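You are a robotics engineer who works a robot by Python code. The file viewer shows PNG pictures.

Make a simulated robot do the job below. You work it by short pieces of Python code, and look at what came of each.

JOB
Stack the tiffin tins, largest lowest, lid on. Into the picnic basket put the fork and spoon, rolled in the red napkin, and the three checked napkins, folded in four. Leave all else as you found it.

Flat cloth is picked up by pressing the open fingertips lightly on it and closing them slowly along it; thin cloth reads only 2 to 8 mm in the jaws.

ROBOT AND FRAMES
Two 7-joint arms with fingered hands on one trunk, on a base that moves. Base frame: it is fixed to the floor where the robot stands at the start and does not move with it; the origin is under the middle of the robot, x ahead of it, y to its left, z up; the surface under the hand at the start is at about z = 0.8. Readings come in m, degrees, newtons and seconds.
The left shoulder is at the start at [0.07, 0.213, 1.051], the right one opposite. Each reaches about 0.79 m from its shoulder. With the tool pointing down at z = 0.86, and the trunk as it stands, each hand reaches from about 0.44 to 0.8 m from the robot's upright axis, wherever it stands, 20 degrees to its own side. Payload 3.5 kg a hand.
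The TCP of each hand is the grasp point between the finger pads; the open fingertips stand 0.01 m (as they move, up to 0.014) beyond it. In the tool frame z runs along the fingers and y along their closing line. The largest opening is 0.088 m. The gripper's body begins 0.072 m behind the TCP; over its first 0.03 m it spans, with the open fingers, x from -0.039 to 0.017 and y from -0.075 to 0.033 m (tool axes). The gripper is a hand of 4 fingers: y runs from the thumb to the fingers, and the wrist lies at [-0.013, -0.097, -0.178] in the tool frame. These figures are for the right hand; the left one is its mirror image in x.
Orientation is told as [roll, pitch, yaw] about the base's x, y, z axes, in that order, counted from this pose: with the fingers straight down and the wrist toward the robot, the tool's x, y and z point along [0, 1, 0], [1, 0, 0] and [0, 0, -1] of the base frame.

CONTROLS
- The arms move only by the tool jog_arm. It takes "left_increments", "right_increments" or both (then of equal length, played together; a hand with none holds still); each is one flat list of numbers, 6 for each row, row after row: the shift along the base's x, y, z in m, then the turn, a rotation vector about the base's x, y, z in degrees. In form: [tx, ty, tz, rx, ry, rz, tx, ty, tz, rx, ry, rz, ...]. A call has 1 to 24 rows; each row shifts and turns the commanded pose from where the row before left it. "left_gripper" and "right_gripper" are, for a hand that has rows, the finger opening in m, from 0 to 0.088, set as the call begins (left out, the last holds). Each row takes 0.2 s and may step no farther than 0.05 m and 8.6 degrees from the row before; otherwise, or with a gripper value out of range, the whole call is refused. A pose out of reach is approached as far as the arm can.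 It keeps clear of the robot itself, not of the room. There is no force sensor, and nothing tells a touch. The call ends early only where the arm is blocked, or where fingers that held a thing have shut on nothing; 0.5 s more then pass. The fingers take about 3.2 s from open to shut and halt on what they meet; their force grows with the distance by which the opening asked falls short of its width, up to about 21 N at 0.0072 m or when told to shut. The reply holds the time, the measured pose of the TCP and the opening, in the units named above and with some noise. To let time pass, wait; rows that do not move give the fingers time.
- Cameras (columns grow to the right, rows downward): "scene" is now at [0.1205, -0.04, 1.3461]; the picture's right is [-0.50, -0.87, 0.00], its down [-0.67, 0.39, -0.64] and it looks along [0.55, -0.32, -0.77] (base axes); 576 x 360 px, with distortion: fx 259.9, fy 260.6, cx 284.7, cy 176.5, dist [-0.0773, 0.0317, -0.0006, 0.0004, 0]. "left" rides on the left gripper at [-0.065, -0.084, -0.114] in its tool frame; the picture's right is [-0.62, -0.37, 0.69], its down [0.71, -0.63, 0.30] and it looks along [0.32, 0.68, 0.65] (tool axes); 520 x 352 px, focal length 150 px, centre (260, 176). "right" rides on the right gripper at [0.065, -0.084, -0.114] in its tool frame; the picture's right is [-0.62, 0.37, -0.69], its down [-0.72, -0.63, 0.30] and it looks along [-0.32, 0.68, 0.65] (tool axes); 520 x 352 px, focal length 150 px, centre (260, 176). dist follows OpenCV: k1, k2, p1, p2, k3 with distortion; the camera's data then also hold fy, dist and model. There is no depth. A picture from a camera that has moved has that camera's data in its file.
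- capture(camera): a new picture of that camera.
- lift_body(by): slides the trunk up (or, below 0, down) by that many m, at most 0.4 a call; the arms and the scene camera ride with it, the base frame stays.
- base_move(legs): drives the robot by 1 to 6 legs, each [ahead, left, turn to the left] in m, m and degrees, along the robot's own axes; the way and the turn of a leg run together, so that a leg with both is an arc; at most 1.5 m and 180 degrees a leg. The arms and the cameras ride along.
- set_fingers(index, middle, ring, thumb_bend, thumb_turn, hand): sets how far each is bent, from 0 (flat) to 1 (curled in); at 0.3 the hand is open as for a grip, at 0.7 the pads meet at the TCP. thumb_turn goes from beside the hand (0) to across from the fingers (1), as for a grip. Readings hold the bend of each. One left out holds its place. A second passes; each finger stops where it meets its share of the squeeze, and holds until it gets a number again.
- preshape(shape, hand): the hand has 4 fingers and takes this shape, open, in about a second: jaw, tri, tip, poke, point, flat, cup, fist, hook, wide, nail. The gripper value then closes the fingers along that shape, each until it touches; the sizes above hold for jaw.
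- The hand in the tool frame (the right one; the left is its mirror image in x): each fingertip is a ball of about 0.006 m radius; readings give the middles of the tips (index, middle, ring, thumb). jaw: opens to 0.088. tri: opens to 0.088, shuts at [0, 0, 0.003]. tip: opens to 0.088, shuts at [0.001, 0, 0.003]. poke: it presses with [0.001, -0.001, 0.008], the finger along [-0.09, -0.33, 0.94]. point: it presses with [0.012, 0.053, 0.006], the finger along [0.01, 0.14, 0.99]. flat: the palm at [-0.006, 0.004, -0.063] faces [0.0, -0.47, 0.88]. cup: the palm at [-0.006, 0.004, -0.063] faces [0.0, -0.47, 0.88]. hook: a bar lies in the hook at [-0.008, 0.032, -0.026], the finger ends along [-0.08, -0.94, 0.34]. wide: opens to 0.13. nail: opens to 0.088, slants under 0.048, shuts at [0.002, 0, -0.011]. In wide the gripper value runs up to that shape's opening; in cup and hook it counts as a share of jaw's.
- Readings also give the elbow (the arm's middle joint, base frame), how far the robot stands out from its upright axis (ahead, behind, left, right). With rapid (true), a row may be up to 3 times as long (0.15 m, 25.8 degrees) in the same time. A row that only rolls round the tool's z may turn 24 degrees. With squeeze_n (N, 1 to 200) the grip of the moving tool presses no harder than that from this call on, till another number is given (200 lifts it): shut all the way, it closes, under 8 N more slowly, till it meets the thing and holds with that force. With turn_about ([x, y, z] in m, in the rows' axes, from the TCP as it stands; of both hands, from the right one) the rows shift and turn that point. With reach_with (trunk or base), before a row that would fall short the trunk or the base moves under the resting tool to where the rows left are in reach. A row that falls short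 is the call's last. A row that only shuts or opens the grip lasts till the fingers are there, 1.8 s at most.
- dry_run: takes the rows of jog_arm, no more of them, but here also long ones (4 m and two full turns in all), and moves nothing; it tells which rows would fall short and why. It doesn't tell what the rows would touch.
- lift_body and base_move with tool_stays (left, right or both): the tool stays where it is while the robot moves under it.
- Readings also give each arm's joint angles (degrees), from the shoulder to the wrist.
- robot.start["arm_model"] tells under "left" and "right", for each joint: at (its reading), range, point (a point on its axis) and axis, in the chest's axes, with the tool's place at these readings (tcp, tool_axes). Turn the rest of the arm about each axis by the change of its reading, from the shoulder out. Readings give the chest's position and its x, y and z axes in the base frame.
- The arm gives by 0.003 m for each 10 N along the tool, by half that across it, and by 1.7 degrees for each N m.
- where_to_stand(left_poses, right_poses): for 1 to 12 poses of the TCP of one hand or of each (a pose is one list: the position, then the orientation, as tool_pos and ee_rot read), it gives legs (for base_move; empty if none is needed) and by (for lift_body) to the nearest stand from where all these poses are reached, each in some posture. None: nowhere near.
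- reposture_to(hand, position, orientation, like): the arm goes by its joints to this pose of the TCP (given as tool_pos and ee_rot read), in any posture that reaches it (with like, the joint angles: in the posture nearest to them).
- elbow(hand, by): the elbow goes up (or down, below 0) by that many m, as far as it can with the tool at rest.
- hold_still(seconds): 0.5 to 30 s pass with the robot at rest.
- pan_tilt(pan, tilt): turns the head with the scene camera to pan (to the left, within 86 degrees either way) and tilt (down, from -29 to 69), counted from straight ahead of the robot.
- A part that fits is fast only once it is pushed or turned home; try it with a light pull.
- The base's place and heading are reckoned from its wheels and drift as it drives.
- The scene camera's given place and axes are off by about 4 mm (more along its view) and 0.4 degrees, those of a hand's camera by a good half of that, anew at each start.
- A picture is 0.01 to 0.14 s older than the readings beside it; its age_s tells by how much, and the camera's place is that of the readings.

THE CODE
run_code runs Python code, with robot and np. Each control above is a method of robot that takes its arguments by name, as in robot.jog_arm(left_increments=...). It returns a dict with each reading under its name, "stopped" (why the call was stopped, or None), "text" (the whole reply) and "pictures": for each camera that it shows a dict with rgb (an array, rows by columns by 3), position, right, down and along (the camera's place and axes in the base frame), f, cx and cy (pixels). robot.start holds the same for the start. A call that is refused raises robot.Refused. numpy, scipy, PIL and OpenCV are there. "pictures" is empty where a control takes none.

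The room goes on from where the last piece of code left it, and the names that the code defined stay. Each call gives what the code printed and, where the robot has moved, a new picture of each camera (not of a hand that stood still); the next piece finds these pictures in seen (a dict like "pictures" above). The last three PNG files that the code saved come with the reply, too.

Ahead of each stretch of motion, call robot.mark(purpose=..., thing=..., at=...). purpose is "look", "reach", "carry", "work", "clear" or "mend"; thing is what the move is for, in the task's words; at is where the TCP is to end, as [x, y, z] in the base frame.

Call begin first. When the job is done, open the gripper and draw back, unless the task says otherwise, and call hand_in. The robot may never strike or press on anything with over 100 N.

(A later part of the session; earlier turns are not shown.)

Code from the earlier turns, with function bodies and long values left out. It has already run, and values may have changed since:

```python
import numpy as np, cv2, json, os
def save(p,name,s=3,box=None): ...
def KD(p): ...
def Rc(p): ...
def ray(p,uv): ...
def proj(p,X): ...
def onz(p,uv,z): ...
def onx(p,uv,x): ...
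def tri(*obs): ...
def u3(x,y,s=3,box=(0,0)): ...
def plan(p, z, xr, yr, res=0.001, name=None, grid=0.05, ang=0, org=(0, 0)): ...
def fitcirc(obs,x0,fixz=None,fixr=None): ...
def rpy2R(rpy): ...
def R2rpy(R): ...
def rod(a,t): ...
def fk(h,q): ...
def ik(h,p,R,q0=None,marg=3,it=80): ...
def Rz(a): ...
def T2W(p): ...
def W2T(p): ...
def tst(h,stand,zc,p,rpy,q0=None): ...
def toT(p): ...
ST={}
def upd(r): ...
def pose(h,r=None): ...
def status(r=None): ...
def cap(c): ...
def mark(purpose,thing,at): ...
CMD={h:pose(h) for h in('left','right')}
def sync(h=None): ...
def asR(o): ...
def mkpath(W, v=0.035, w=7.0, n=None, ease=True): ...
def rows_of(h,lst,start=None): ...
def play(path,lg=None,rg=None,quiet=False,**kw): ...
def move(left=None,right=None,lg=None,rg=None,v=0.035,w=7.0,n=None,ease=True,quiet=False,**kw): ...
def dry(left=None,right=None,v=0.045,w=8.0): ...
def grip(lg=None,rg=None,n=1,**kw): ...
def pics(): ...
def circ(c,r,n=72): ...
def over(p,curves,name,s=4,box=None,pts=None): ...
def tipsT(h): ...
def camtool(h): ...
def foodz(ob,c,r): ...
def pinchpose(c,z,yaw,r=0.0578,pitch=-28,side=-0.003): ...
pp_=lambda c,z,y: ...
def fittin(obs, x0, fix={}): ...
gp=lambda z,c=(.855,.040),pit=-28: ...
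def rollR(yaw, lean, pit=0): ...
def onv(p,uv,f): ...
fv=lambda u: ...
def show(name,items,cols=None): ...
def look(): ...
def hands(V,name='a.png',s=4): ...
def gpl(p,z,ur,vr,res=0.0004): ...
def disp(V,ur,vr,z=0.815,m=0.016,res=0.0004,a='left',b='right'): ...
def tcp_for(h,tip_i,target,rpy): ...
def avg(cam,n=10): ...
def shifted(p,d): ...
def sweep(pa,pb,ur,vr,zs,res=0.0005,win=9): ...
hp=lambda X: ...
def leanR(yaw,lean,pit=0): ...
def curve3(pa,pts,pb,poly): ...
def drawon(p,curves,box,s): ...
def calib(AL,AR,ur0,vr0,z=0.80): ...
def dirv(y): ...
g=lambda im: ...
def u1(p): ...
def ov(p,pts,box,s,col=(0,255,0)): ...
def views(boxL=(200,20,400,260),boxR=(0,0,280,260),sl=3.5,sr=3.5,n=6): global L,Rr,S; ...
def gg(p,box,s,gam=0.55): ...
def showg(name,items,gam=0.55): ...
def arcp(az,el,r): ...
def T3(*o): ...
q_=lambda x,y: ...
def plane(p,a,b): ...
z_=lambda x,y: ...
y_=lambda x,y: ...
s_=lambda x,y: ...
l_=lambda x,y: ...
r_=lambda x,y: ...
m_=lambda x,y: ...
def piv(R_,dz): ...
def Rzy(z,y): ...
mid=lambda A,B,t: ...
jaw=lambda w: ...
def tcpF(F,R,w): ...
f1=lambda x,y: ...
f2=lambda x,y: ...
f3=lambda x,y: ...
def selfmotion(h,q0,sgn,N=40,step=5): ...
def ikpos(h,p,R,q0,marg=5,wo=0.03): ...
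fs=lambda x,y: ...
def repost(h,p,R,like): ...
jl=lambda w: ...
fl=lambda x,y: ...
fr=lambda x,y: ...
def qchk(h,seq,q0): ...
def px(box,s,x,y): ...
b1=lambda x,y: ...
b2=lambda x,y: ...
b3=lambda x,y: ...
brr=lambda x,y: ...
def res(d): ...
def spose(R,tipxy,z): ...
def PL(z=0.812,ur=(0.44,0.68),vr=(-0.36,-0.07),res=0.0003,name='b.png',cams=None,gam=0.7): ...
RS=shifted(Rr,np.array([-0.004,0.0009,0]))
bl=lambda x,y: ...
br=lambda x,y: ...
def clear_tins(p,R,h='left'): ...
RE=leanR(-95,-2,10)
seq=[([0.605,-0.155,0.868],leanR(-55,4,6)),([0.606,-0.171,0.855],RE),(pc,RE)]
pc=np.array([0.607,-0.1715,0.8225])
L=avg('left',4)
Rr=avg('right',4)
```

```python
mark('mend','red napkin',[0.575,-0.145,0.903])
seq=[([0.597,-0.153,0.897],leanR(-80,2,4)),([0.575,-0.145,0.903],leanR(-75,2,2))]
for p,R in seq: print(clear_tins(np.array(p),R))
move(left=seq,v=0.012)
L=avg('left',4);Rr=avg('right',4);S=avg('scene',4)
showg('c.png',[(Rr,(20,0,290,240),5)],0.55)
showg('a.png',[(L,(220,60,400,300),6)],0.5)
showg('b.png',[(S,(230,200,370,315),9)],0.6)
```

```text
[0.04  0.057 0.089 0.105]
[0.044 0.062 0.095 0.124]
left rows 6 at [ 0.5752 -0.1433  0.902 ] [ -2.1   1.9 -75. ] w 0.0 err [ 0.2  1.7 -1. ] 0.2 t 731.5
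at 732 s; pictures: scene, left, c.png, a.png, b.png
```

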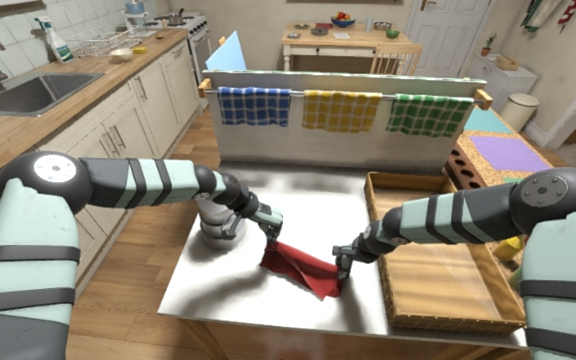

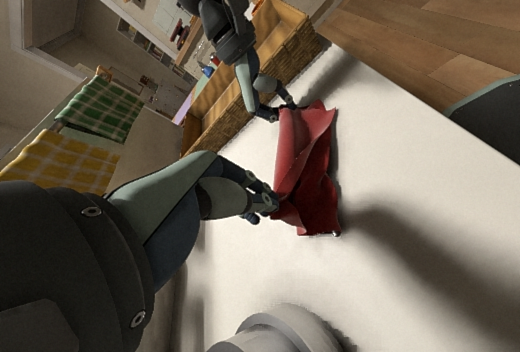

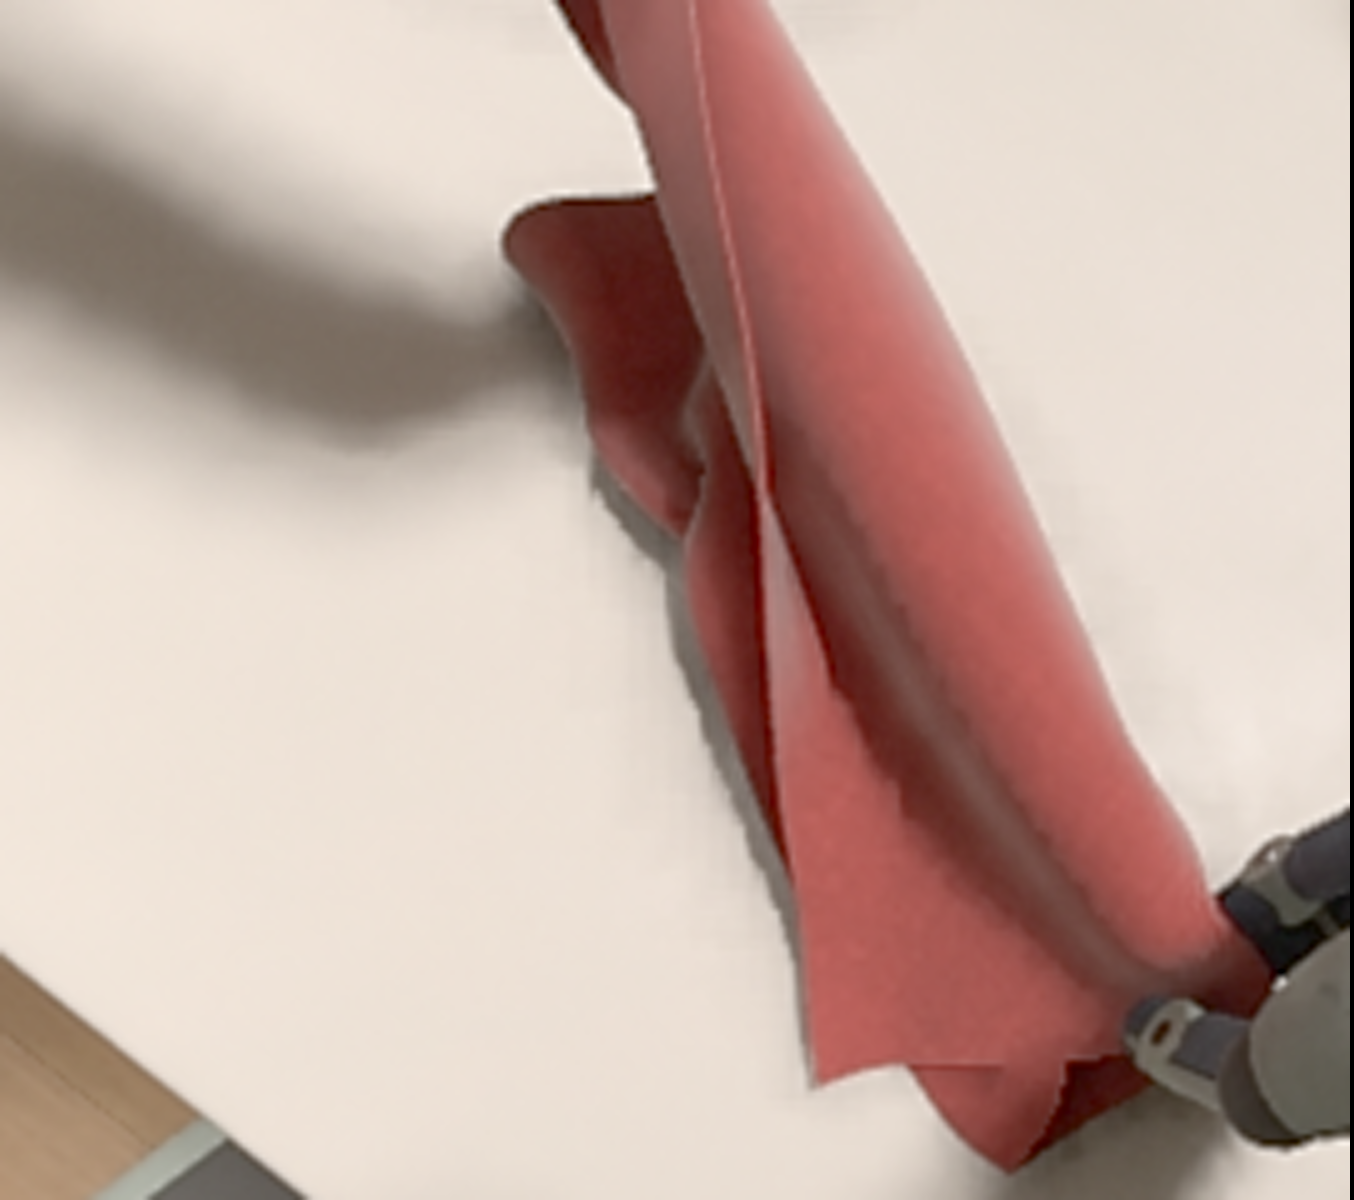

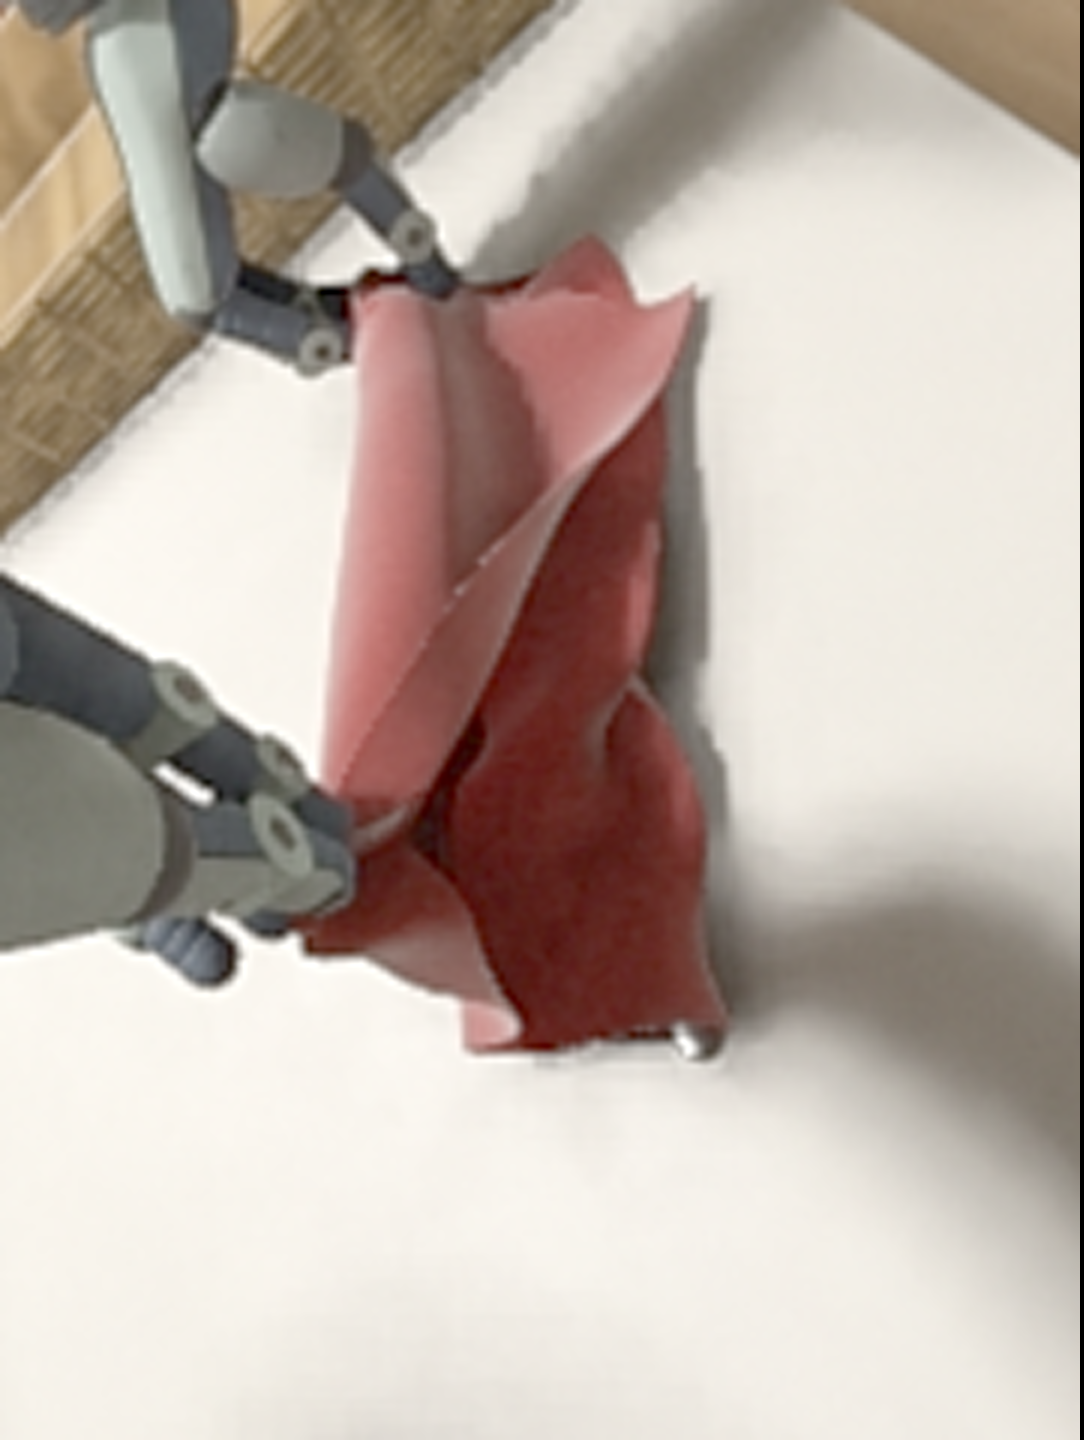

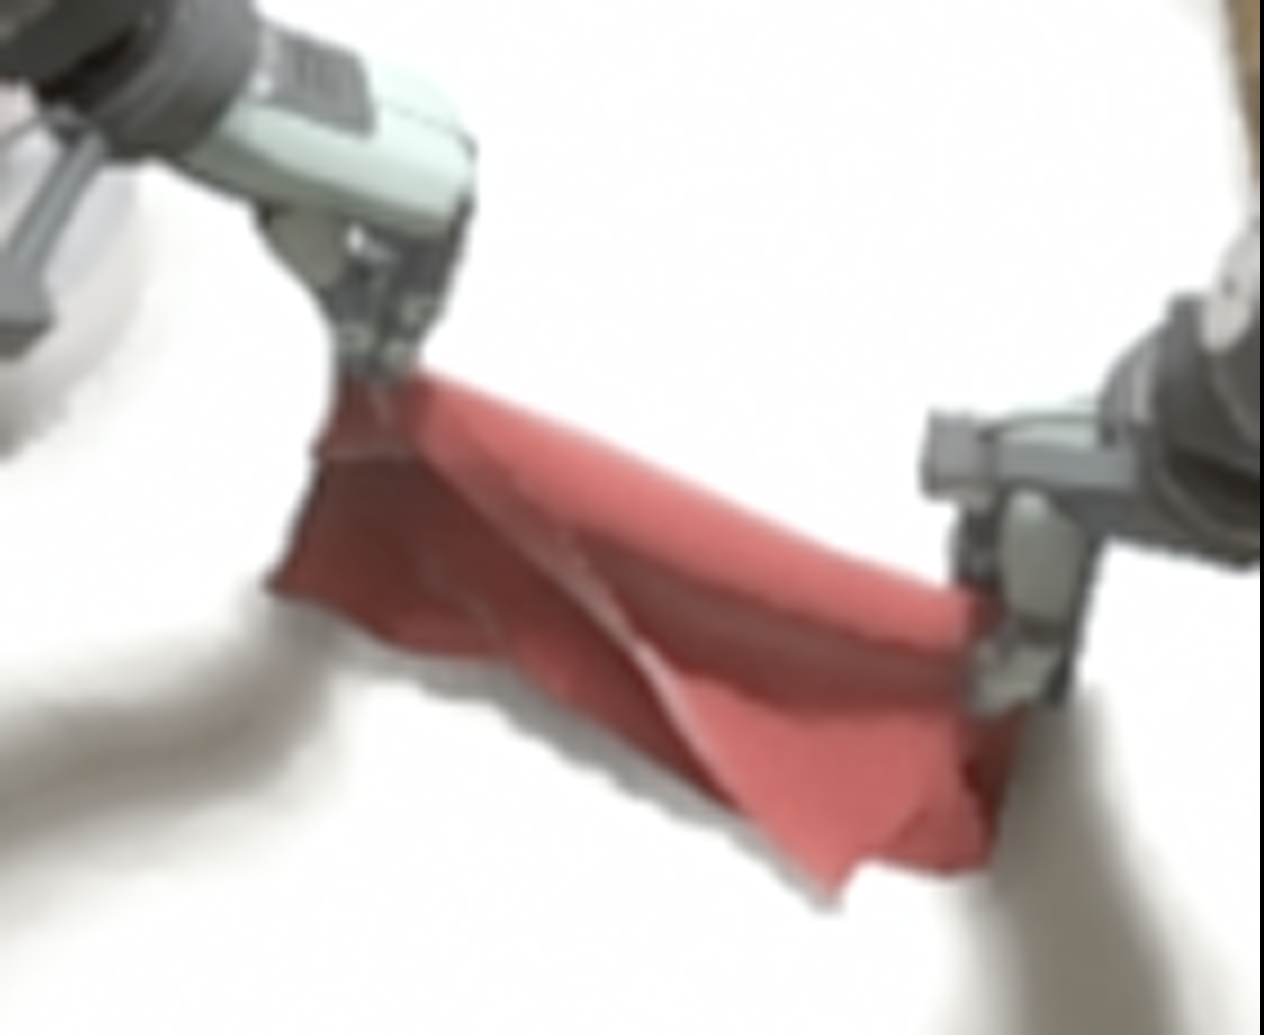

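```python
seq=[([0.54,-0.135,0.887],leanR(-72,2,0)),([0.514,-0.128,0.855],leanR(-70,3,0)),([0.505,-0.126,0.826],leanR(-70,4,0))]
qchk('left',seq,ST['left_joint angles'])
mark('mend','red napkin',seq[-1][0])
move(left=seq,v=0.014)
L=avg('left',4);Rr=avg('right',4);S=avg('scene',4)
showg('c.png',[(Rr,(20,0,290,240),5)],0.55)
showg('a.png',[(L,(150,80,350,330),6)],0.5)
showg('b.png',[(S,(230,200,370,315),9)],0.6)
```

```text
[113.  31.  39. 100.  11. -16. -86.] 0.0 [0.37 0.13 1.25]
[110.  34.  38. 105.  10. -10. -88.] 0.0 [0.37 0.14 1.24]
[106.  34.  37. 103.   7.  -9. -89.] 0.0 [0.37 0.14 1.22]
left rows 10 at [ 0.5054 -0.1245  0.8253] [ -3.9  -0.2 -70.3] w 0.0 err [ 0.4  1.5 -0.7] 0.4 t 733.9
at 734 s; pictures: scene, left, c.png, a.png, b.png
```

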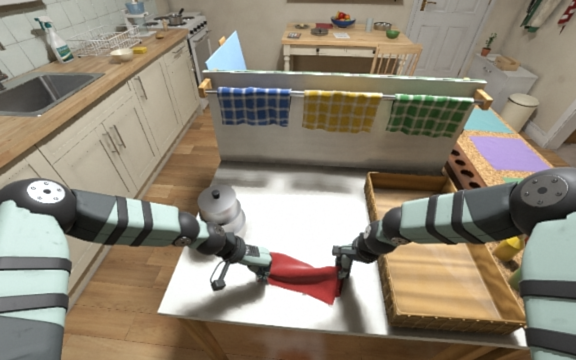

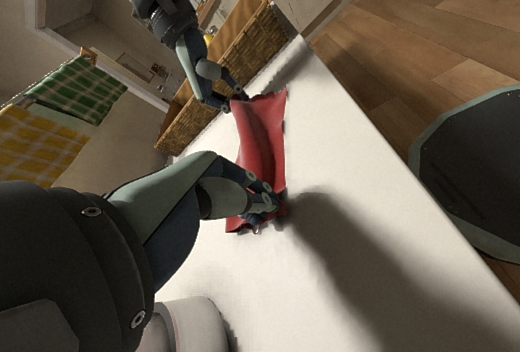

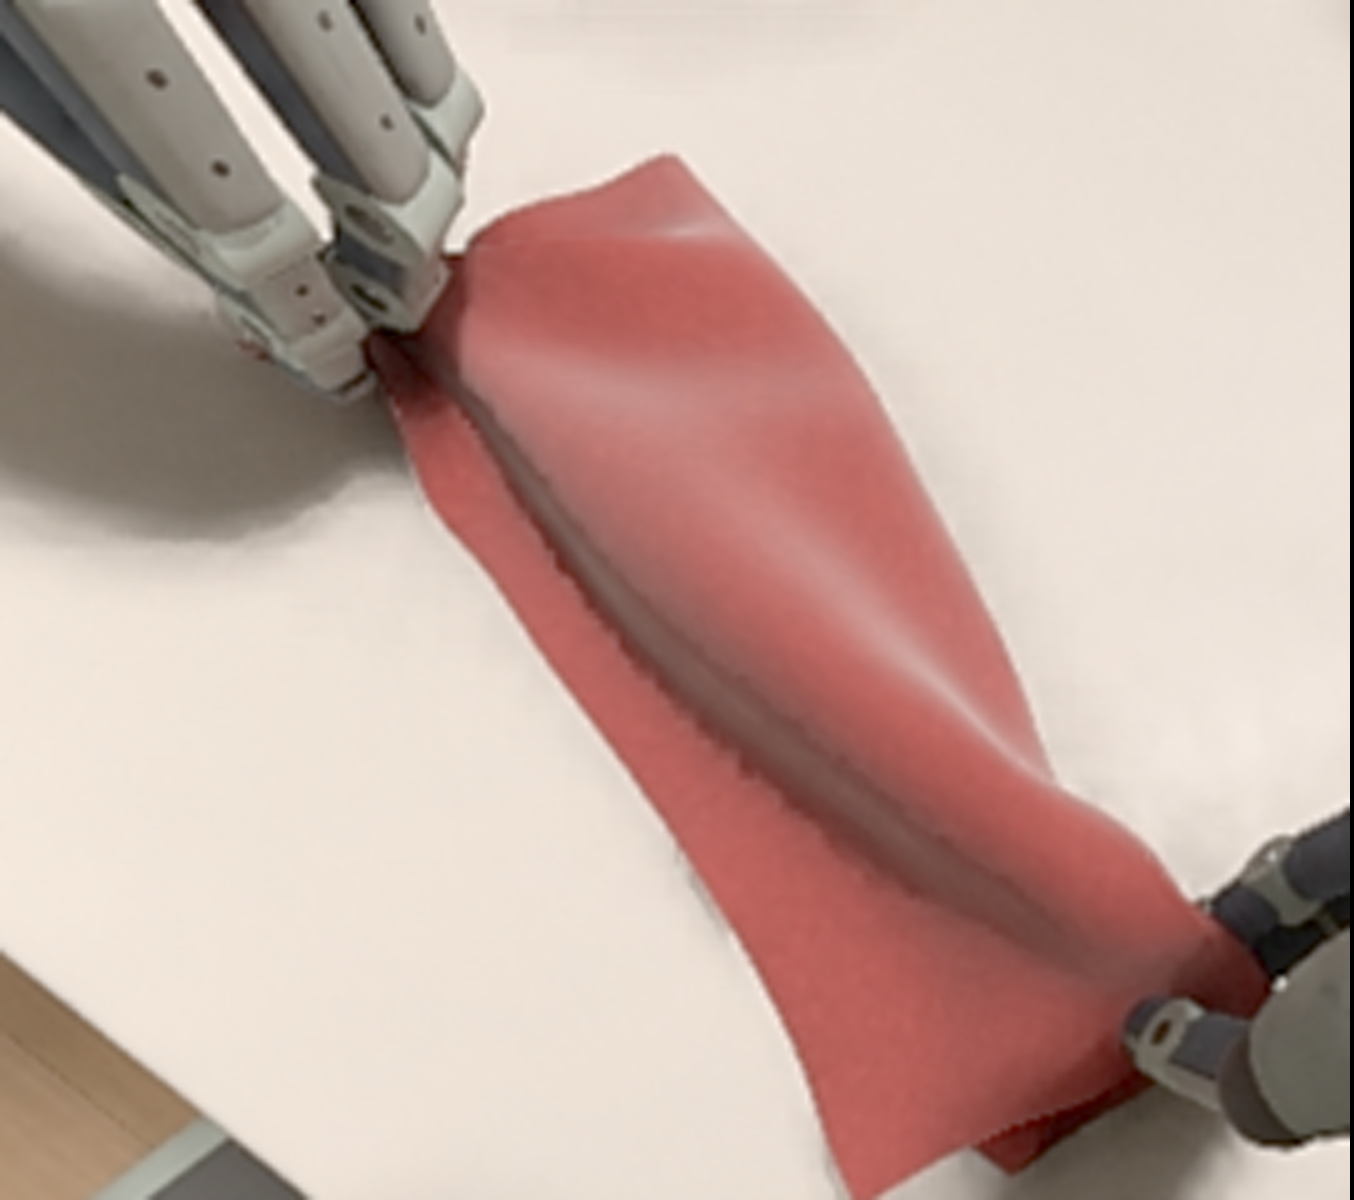

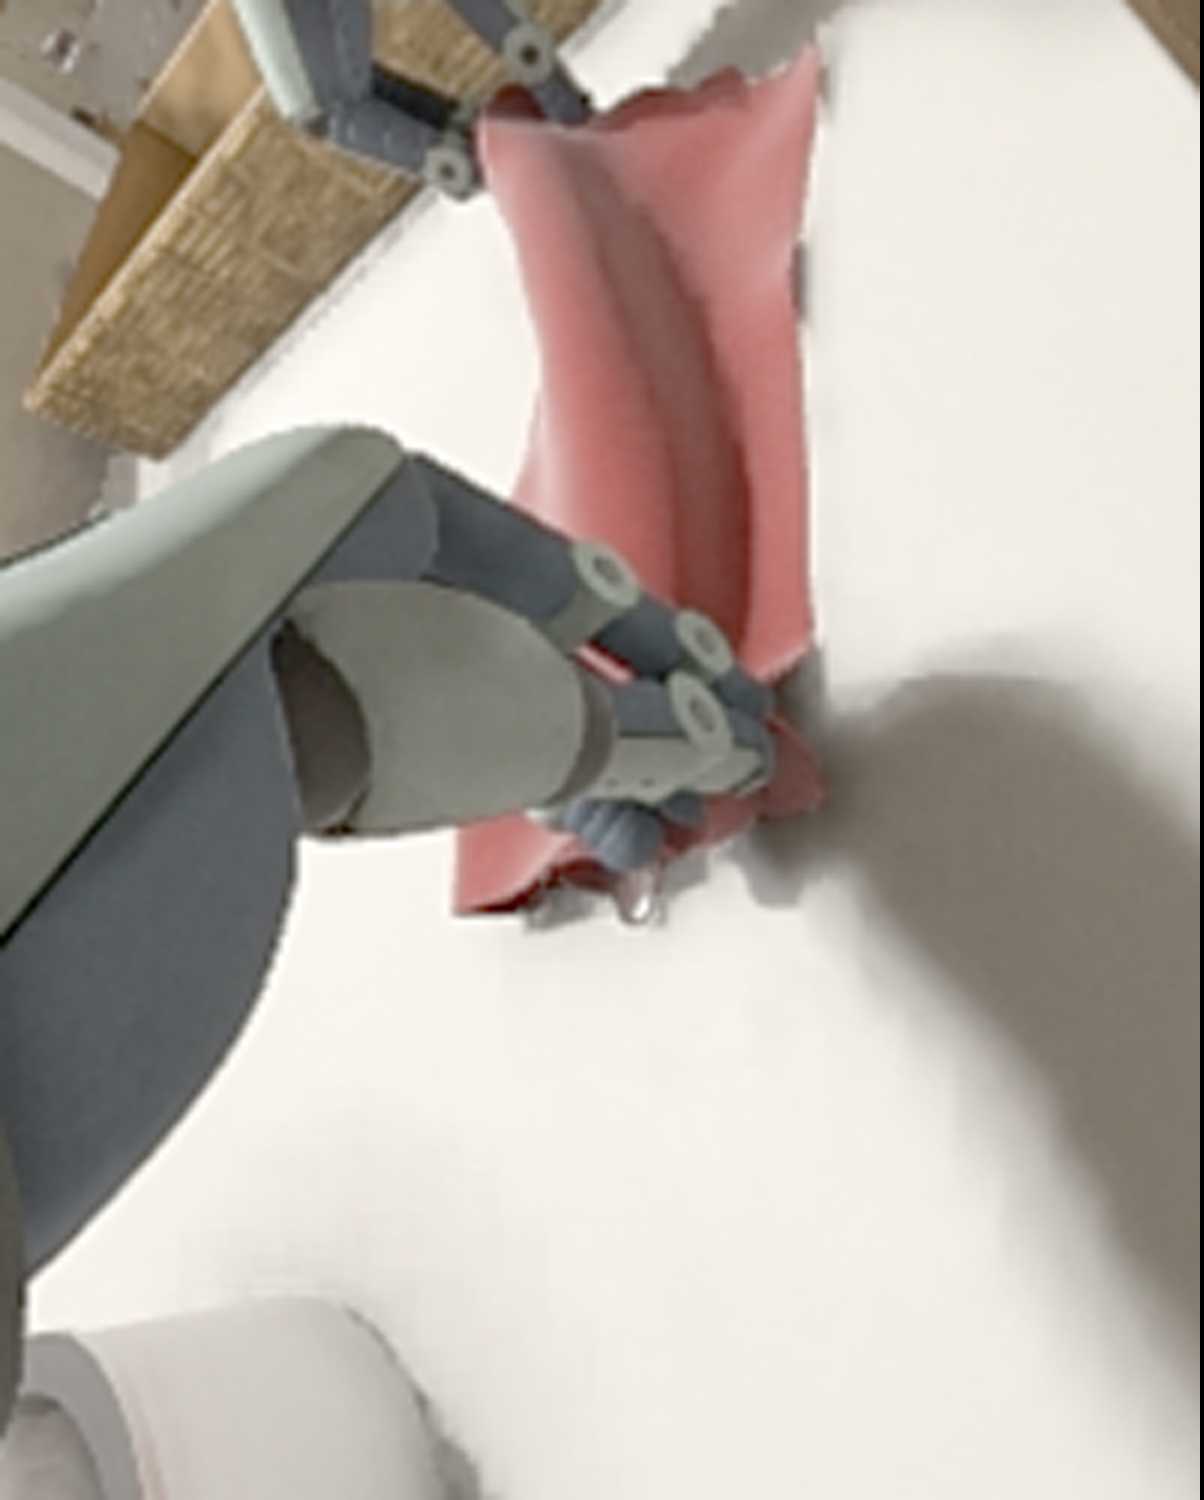

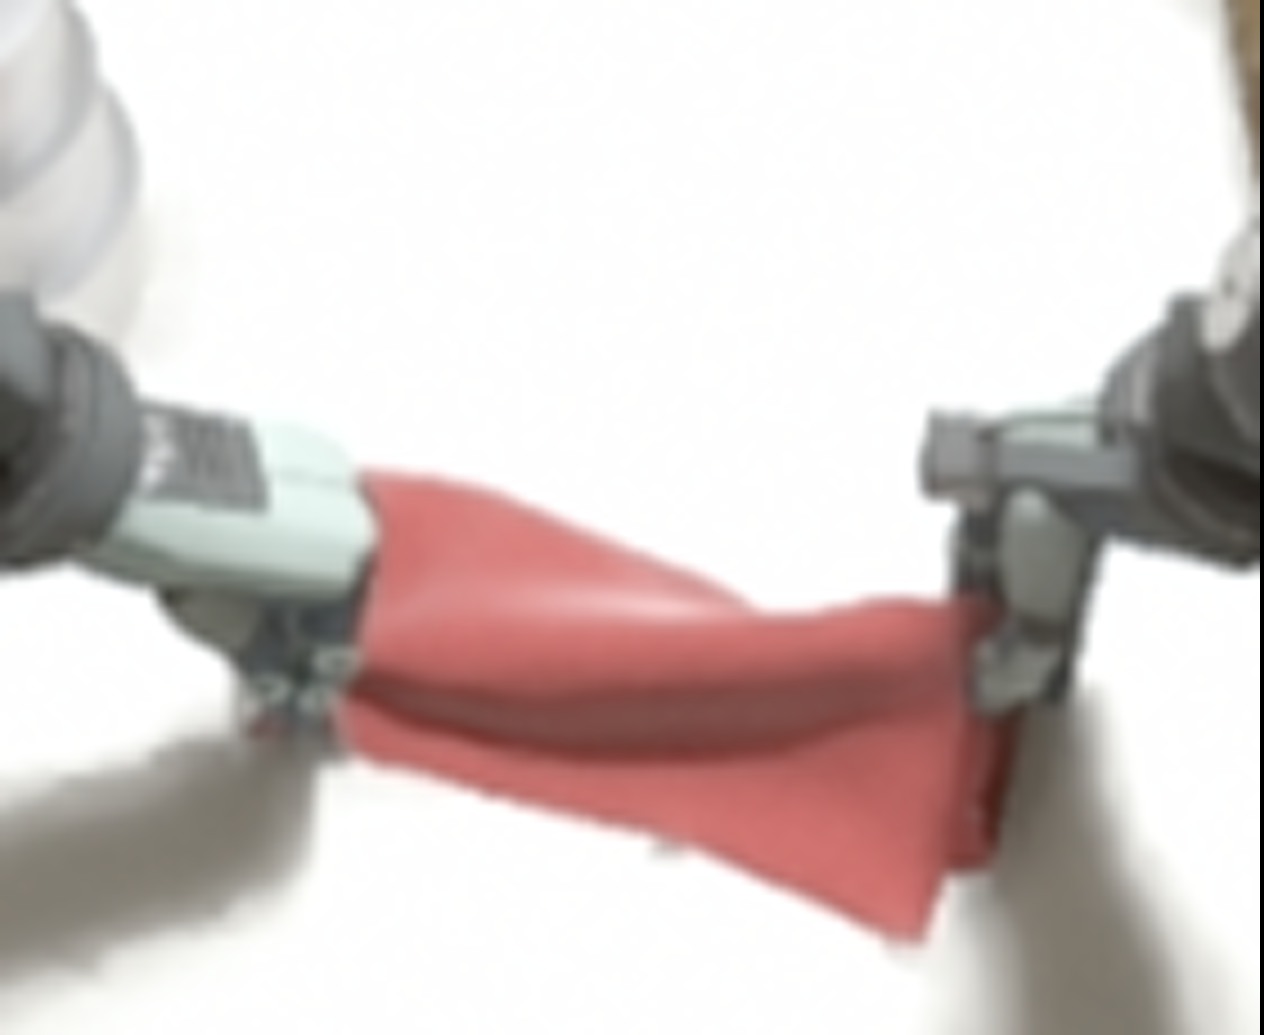

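```python
import inspect
status()
S=avg('scene',4); L=avg('left',4); Rr=avg('right',4)
showg('a.png',[(L,None,1.8),(Rr,None,1.8)],1.0)
showg('c.png',[(S,None,2.5)],1.0)
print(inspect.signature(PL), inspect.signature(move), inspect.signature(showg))
PL()
```

```text
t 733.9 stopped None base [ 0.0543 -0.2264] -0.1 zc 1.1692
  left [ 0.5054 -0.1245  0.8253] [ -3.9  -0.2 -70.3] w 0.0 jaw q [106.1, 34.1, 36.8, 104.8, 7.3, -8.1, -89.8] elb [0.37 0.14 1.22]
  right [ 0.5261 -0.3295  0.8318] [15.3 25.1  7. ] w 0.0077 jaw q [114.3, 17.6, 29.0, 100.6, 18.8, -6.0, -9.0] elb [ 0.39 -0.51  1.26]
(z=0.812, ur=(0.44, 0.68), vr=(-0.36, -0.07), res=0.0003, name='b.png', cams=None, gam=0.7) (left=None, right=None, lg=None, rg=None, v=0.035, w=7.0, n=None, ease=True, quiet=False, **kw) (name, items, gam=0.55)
at 734 s; pictures: a.png, c.png, b.png
```

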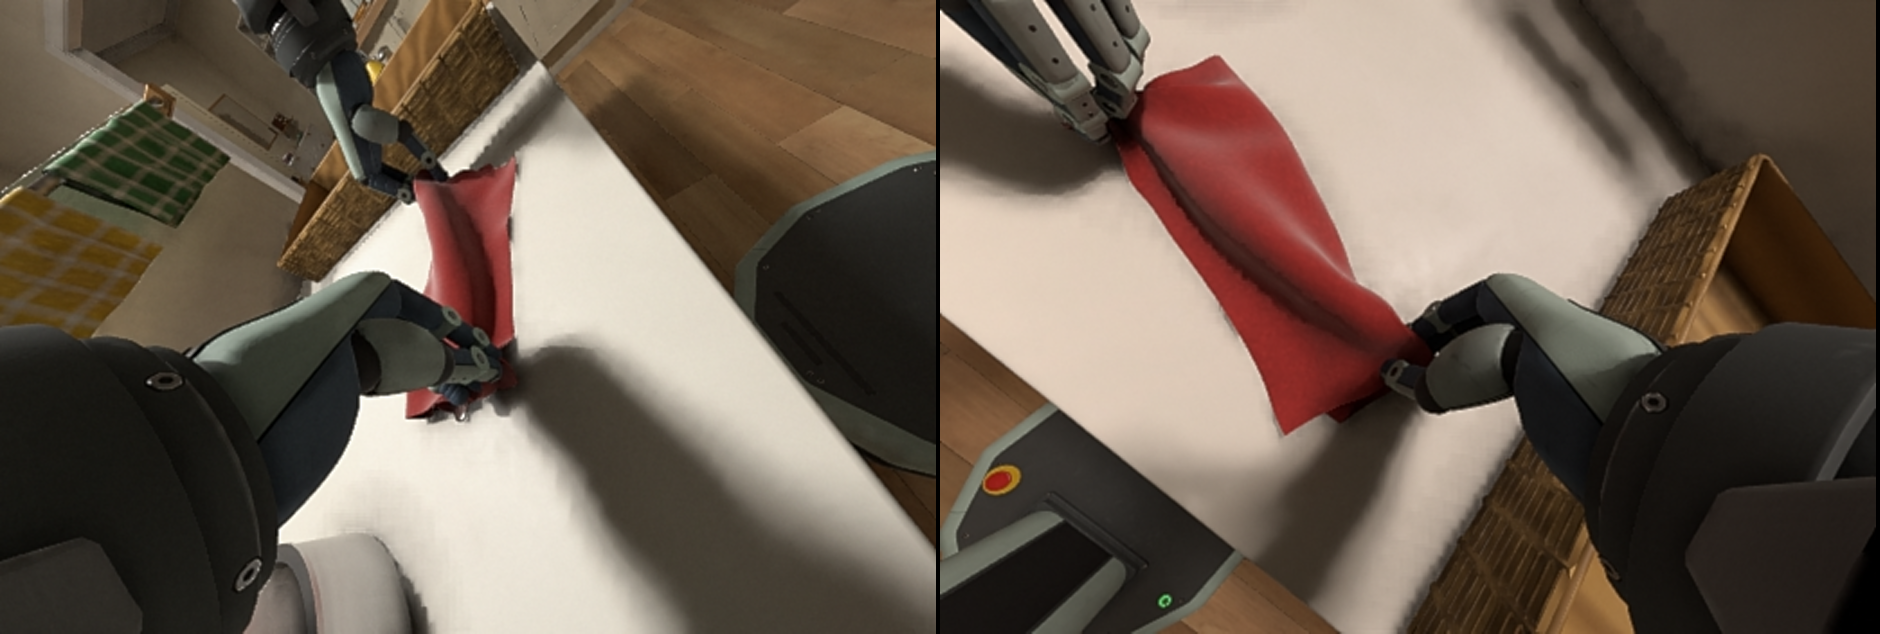

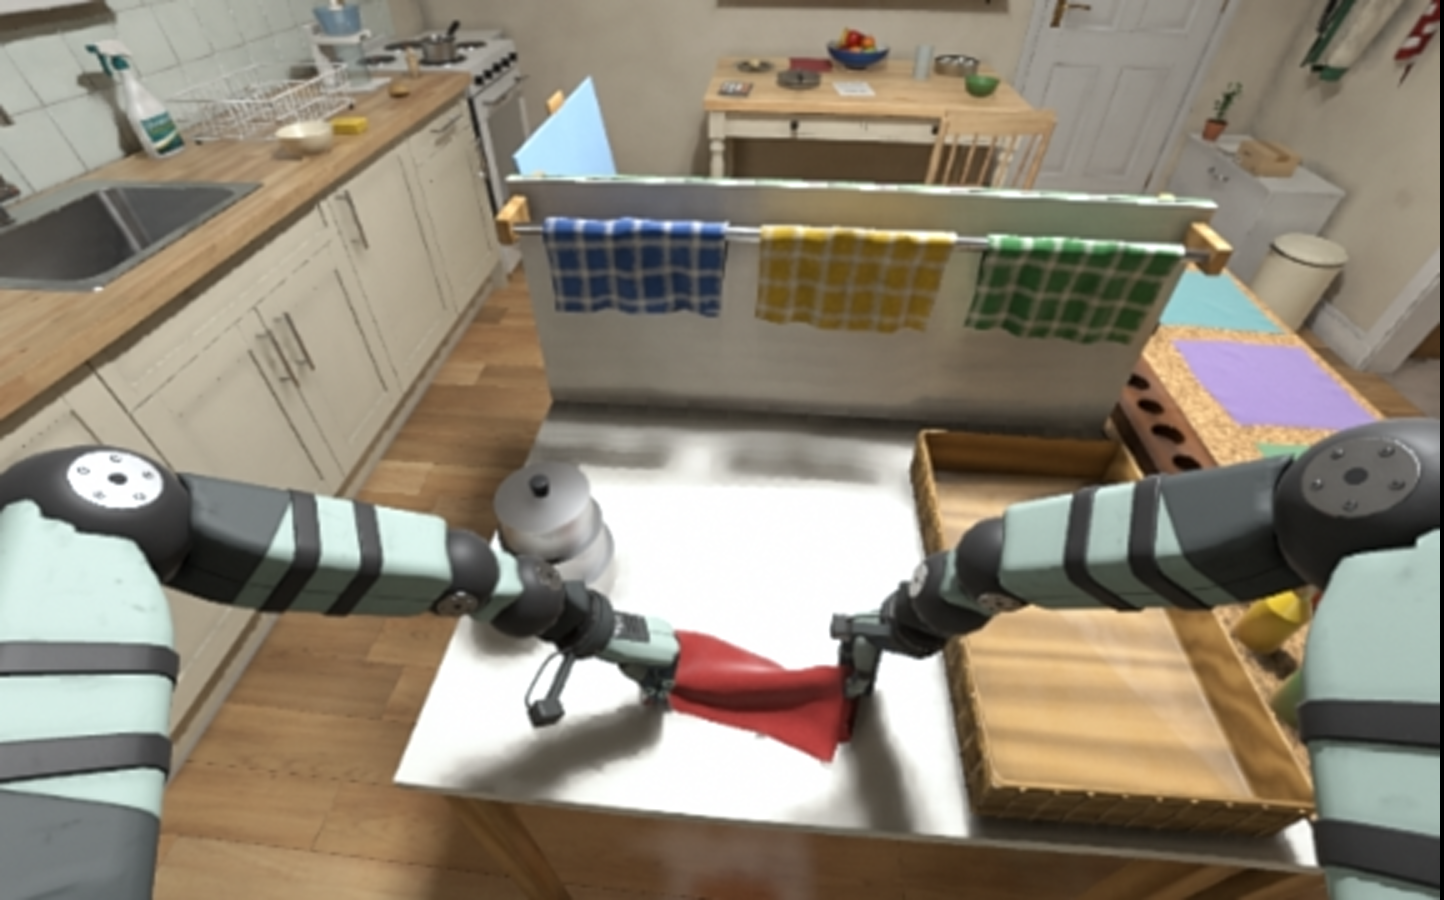

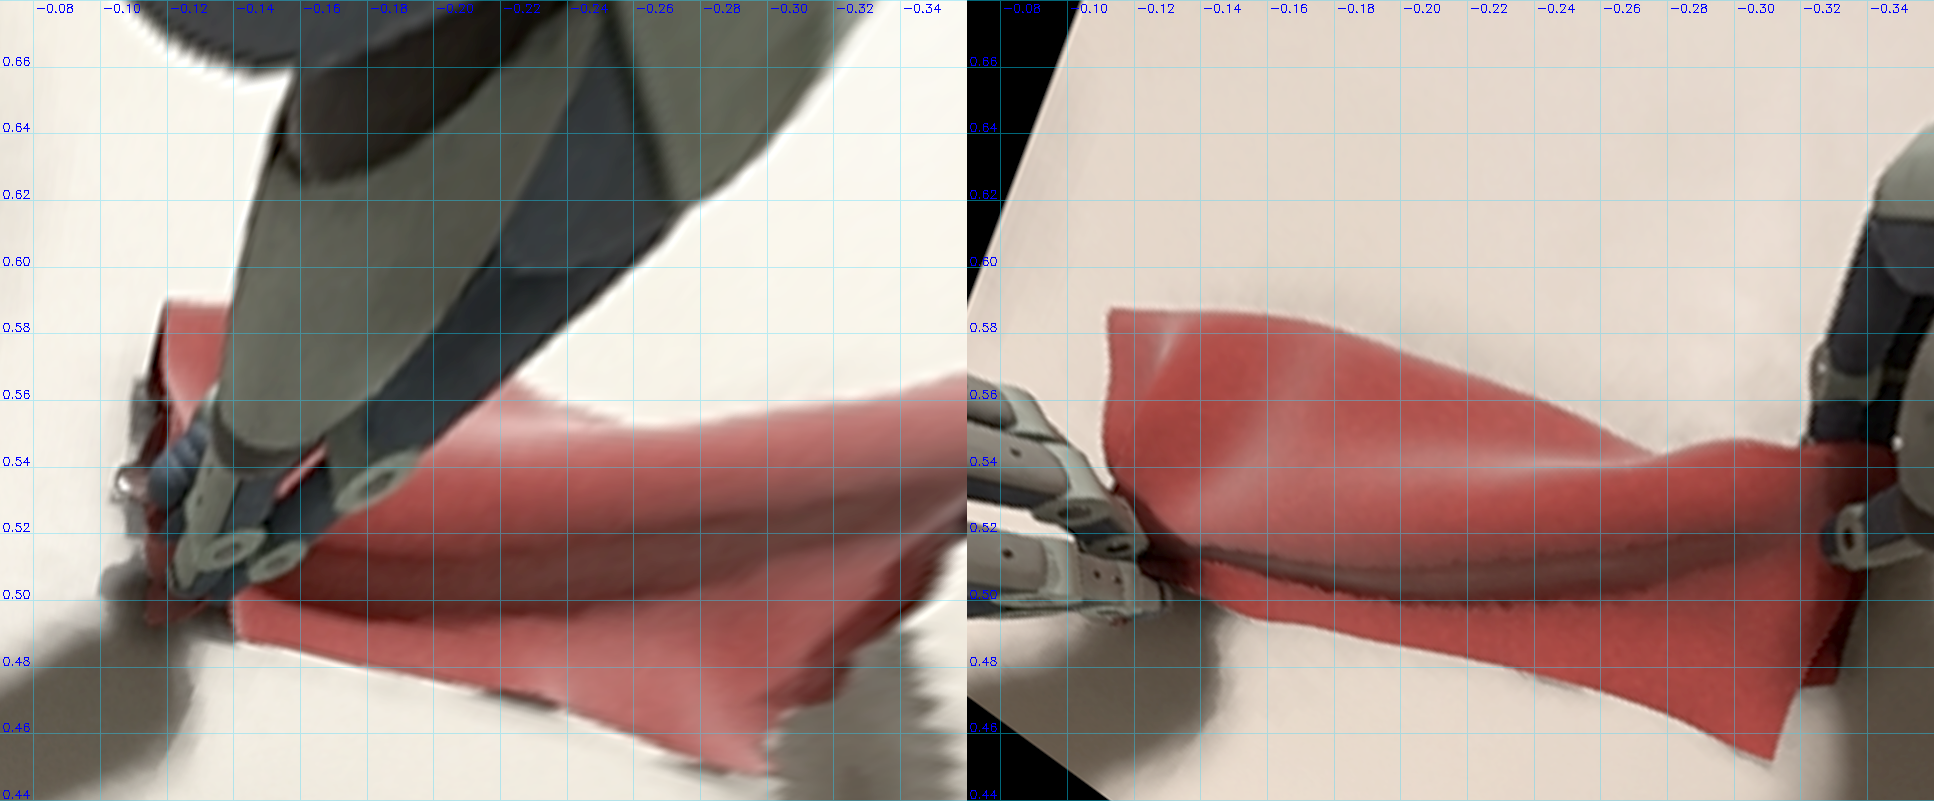

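```python
L=avg('left',8); Rr=avg('right',8)
showg('a.png',[(L,(205,160,315,255),8.5),(Rr,(70,10,180,105),8.5)],0.55)
showg('c.png',[(Rr,(170,150,310,260),7),(L,(215,70,305,150),9)],0.55)
```

```text
at 734 s; pictures: a.png, c.png
```

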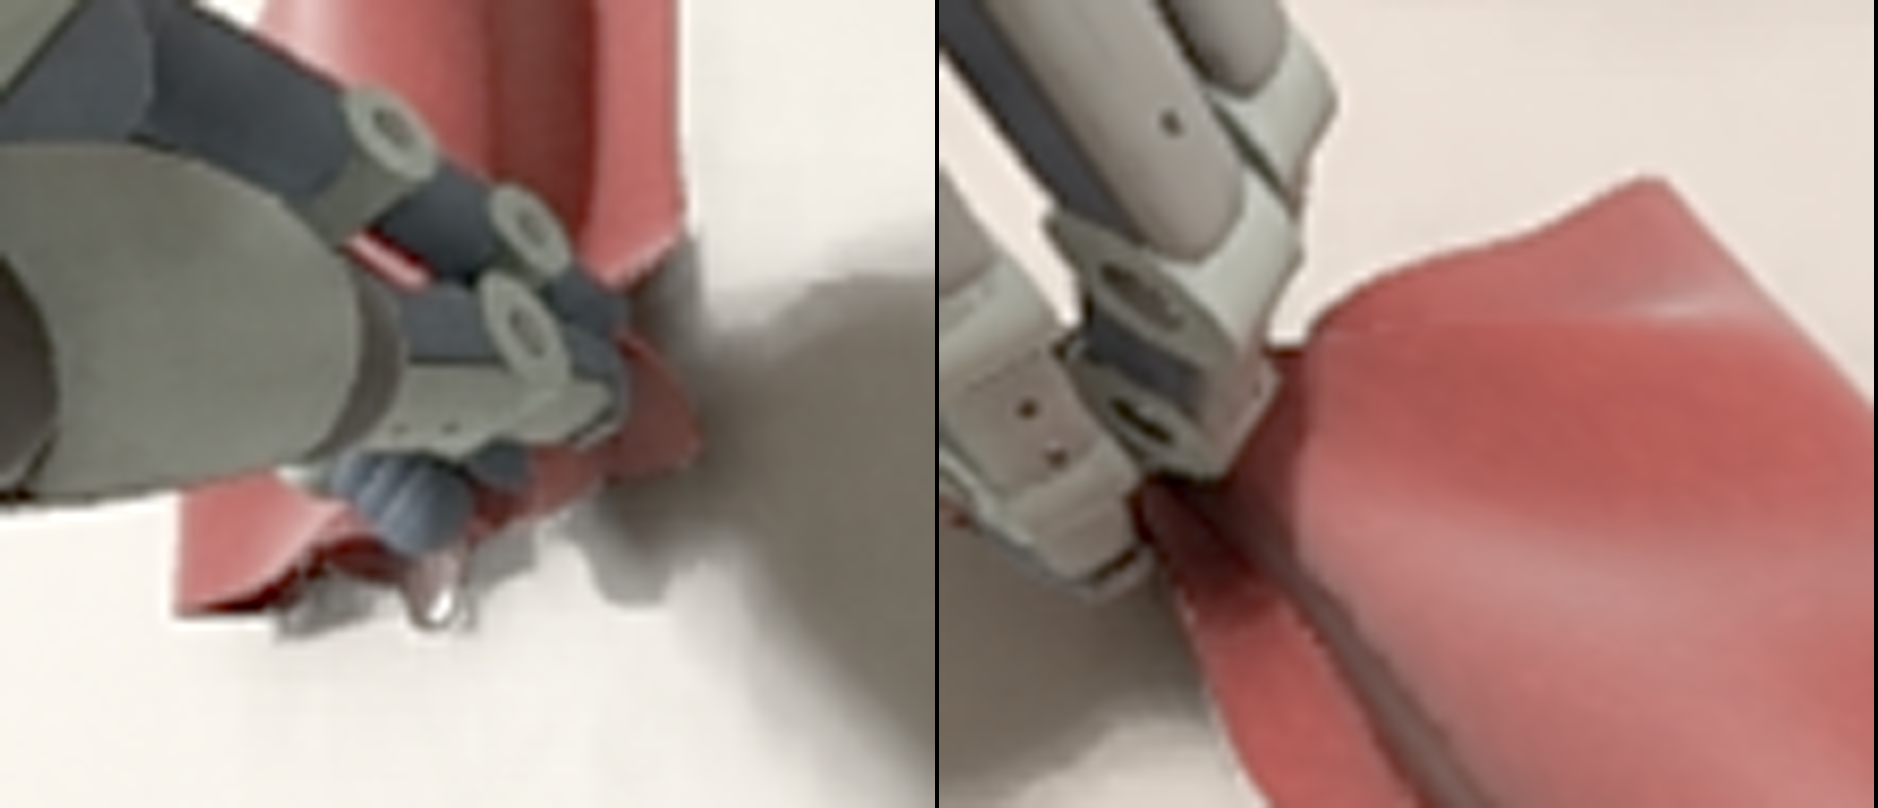

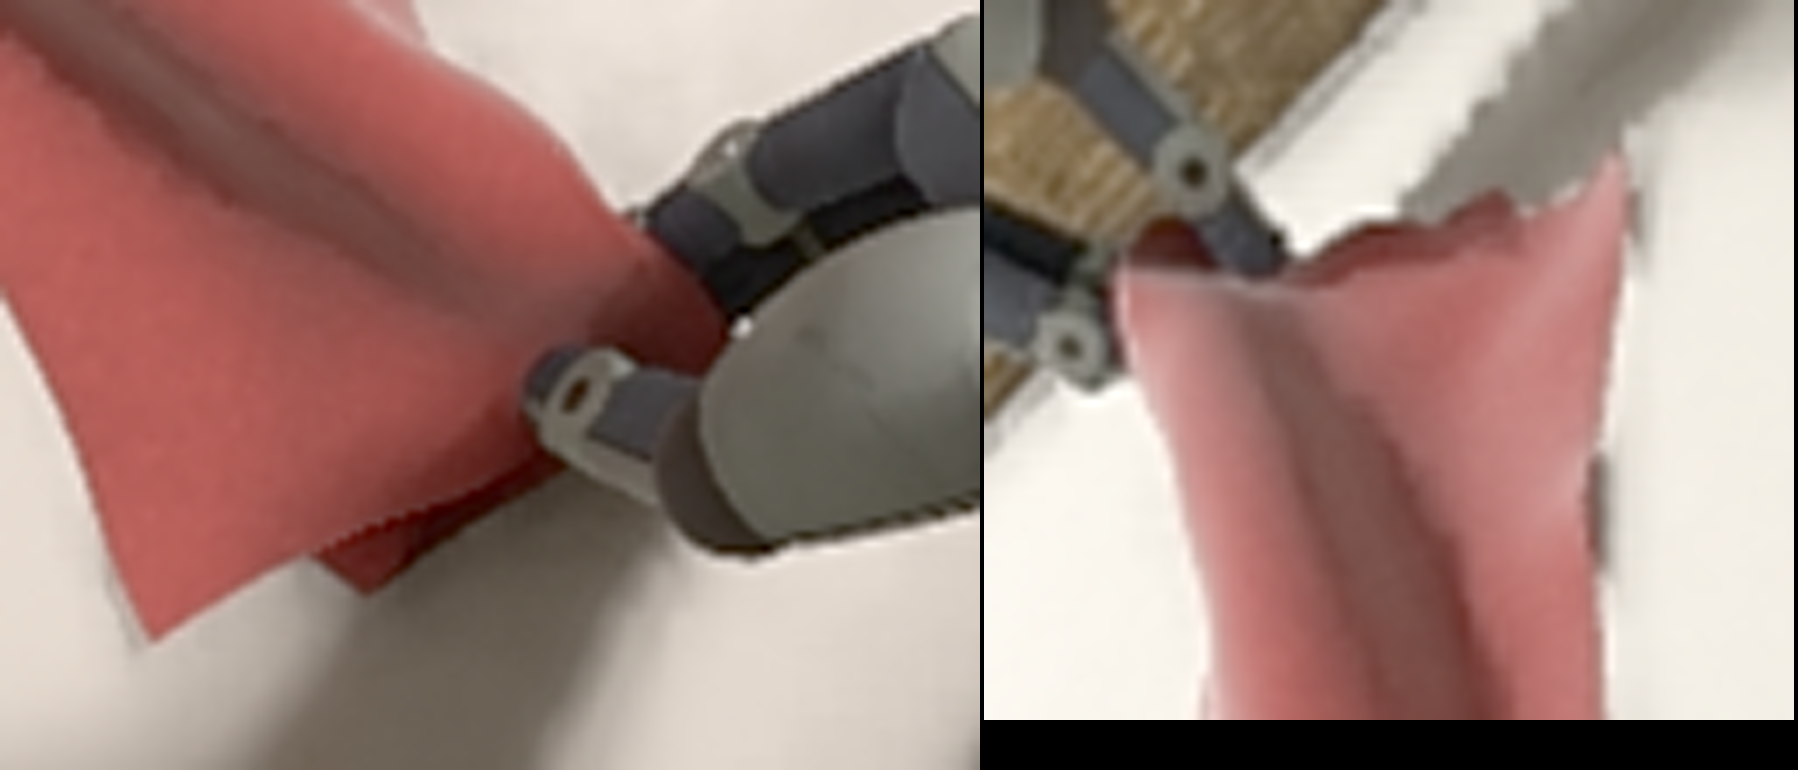

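```python
mark('clear','red napkin',[0.515,-0.112,0.858])
p,R=CMD['left']
move(left=[(p+np.array([0,0,-0.004]),R)],lg=0.022,n=3,ease=False)
move(left=[(p+np.array([0.003,0.004,0.012]),R),(np.array([0.515,-0.112,0.858]),leanR(-66,4,0))],v=0.02)
L=avg('left',8); Rr=avg('right',8)
showg('a.png',[(L,(150,130,330,290),5.2),(Rr,(60,0,220,150),5.5)],0.55)
PL(z=0.81)
```

```text
left rows 3 at [ 0.505  -0.1242  0.8209] [ -3.9  -0.1 -70.3] w 0.0231 err [-0.   1.8 -1.1] 0.3 t 734.9
left rows 4 at [ 0.5153 -0.1097  0.8565] [ -4.   -0.2 -66.1] w 0.0227 err [ 0.3  2.3 -1.5] 0.2 t 735.9
at 736 s; pictures: scene, left, a.png, b.png
```

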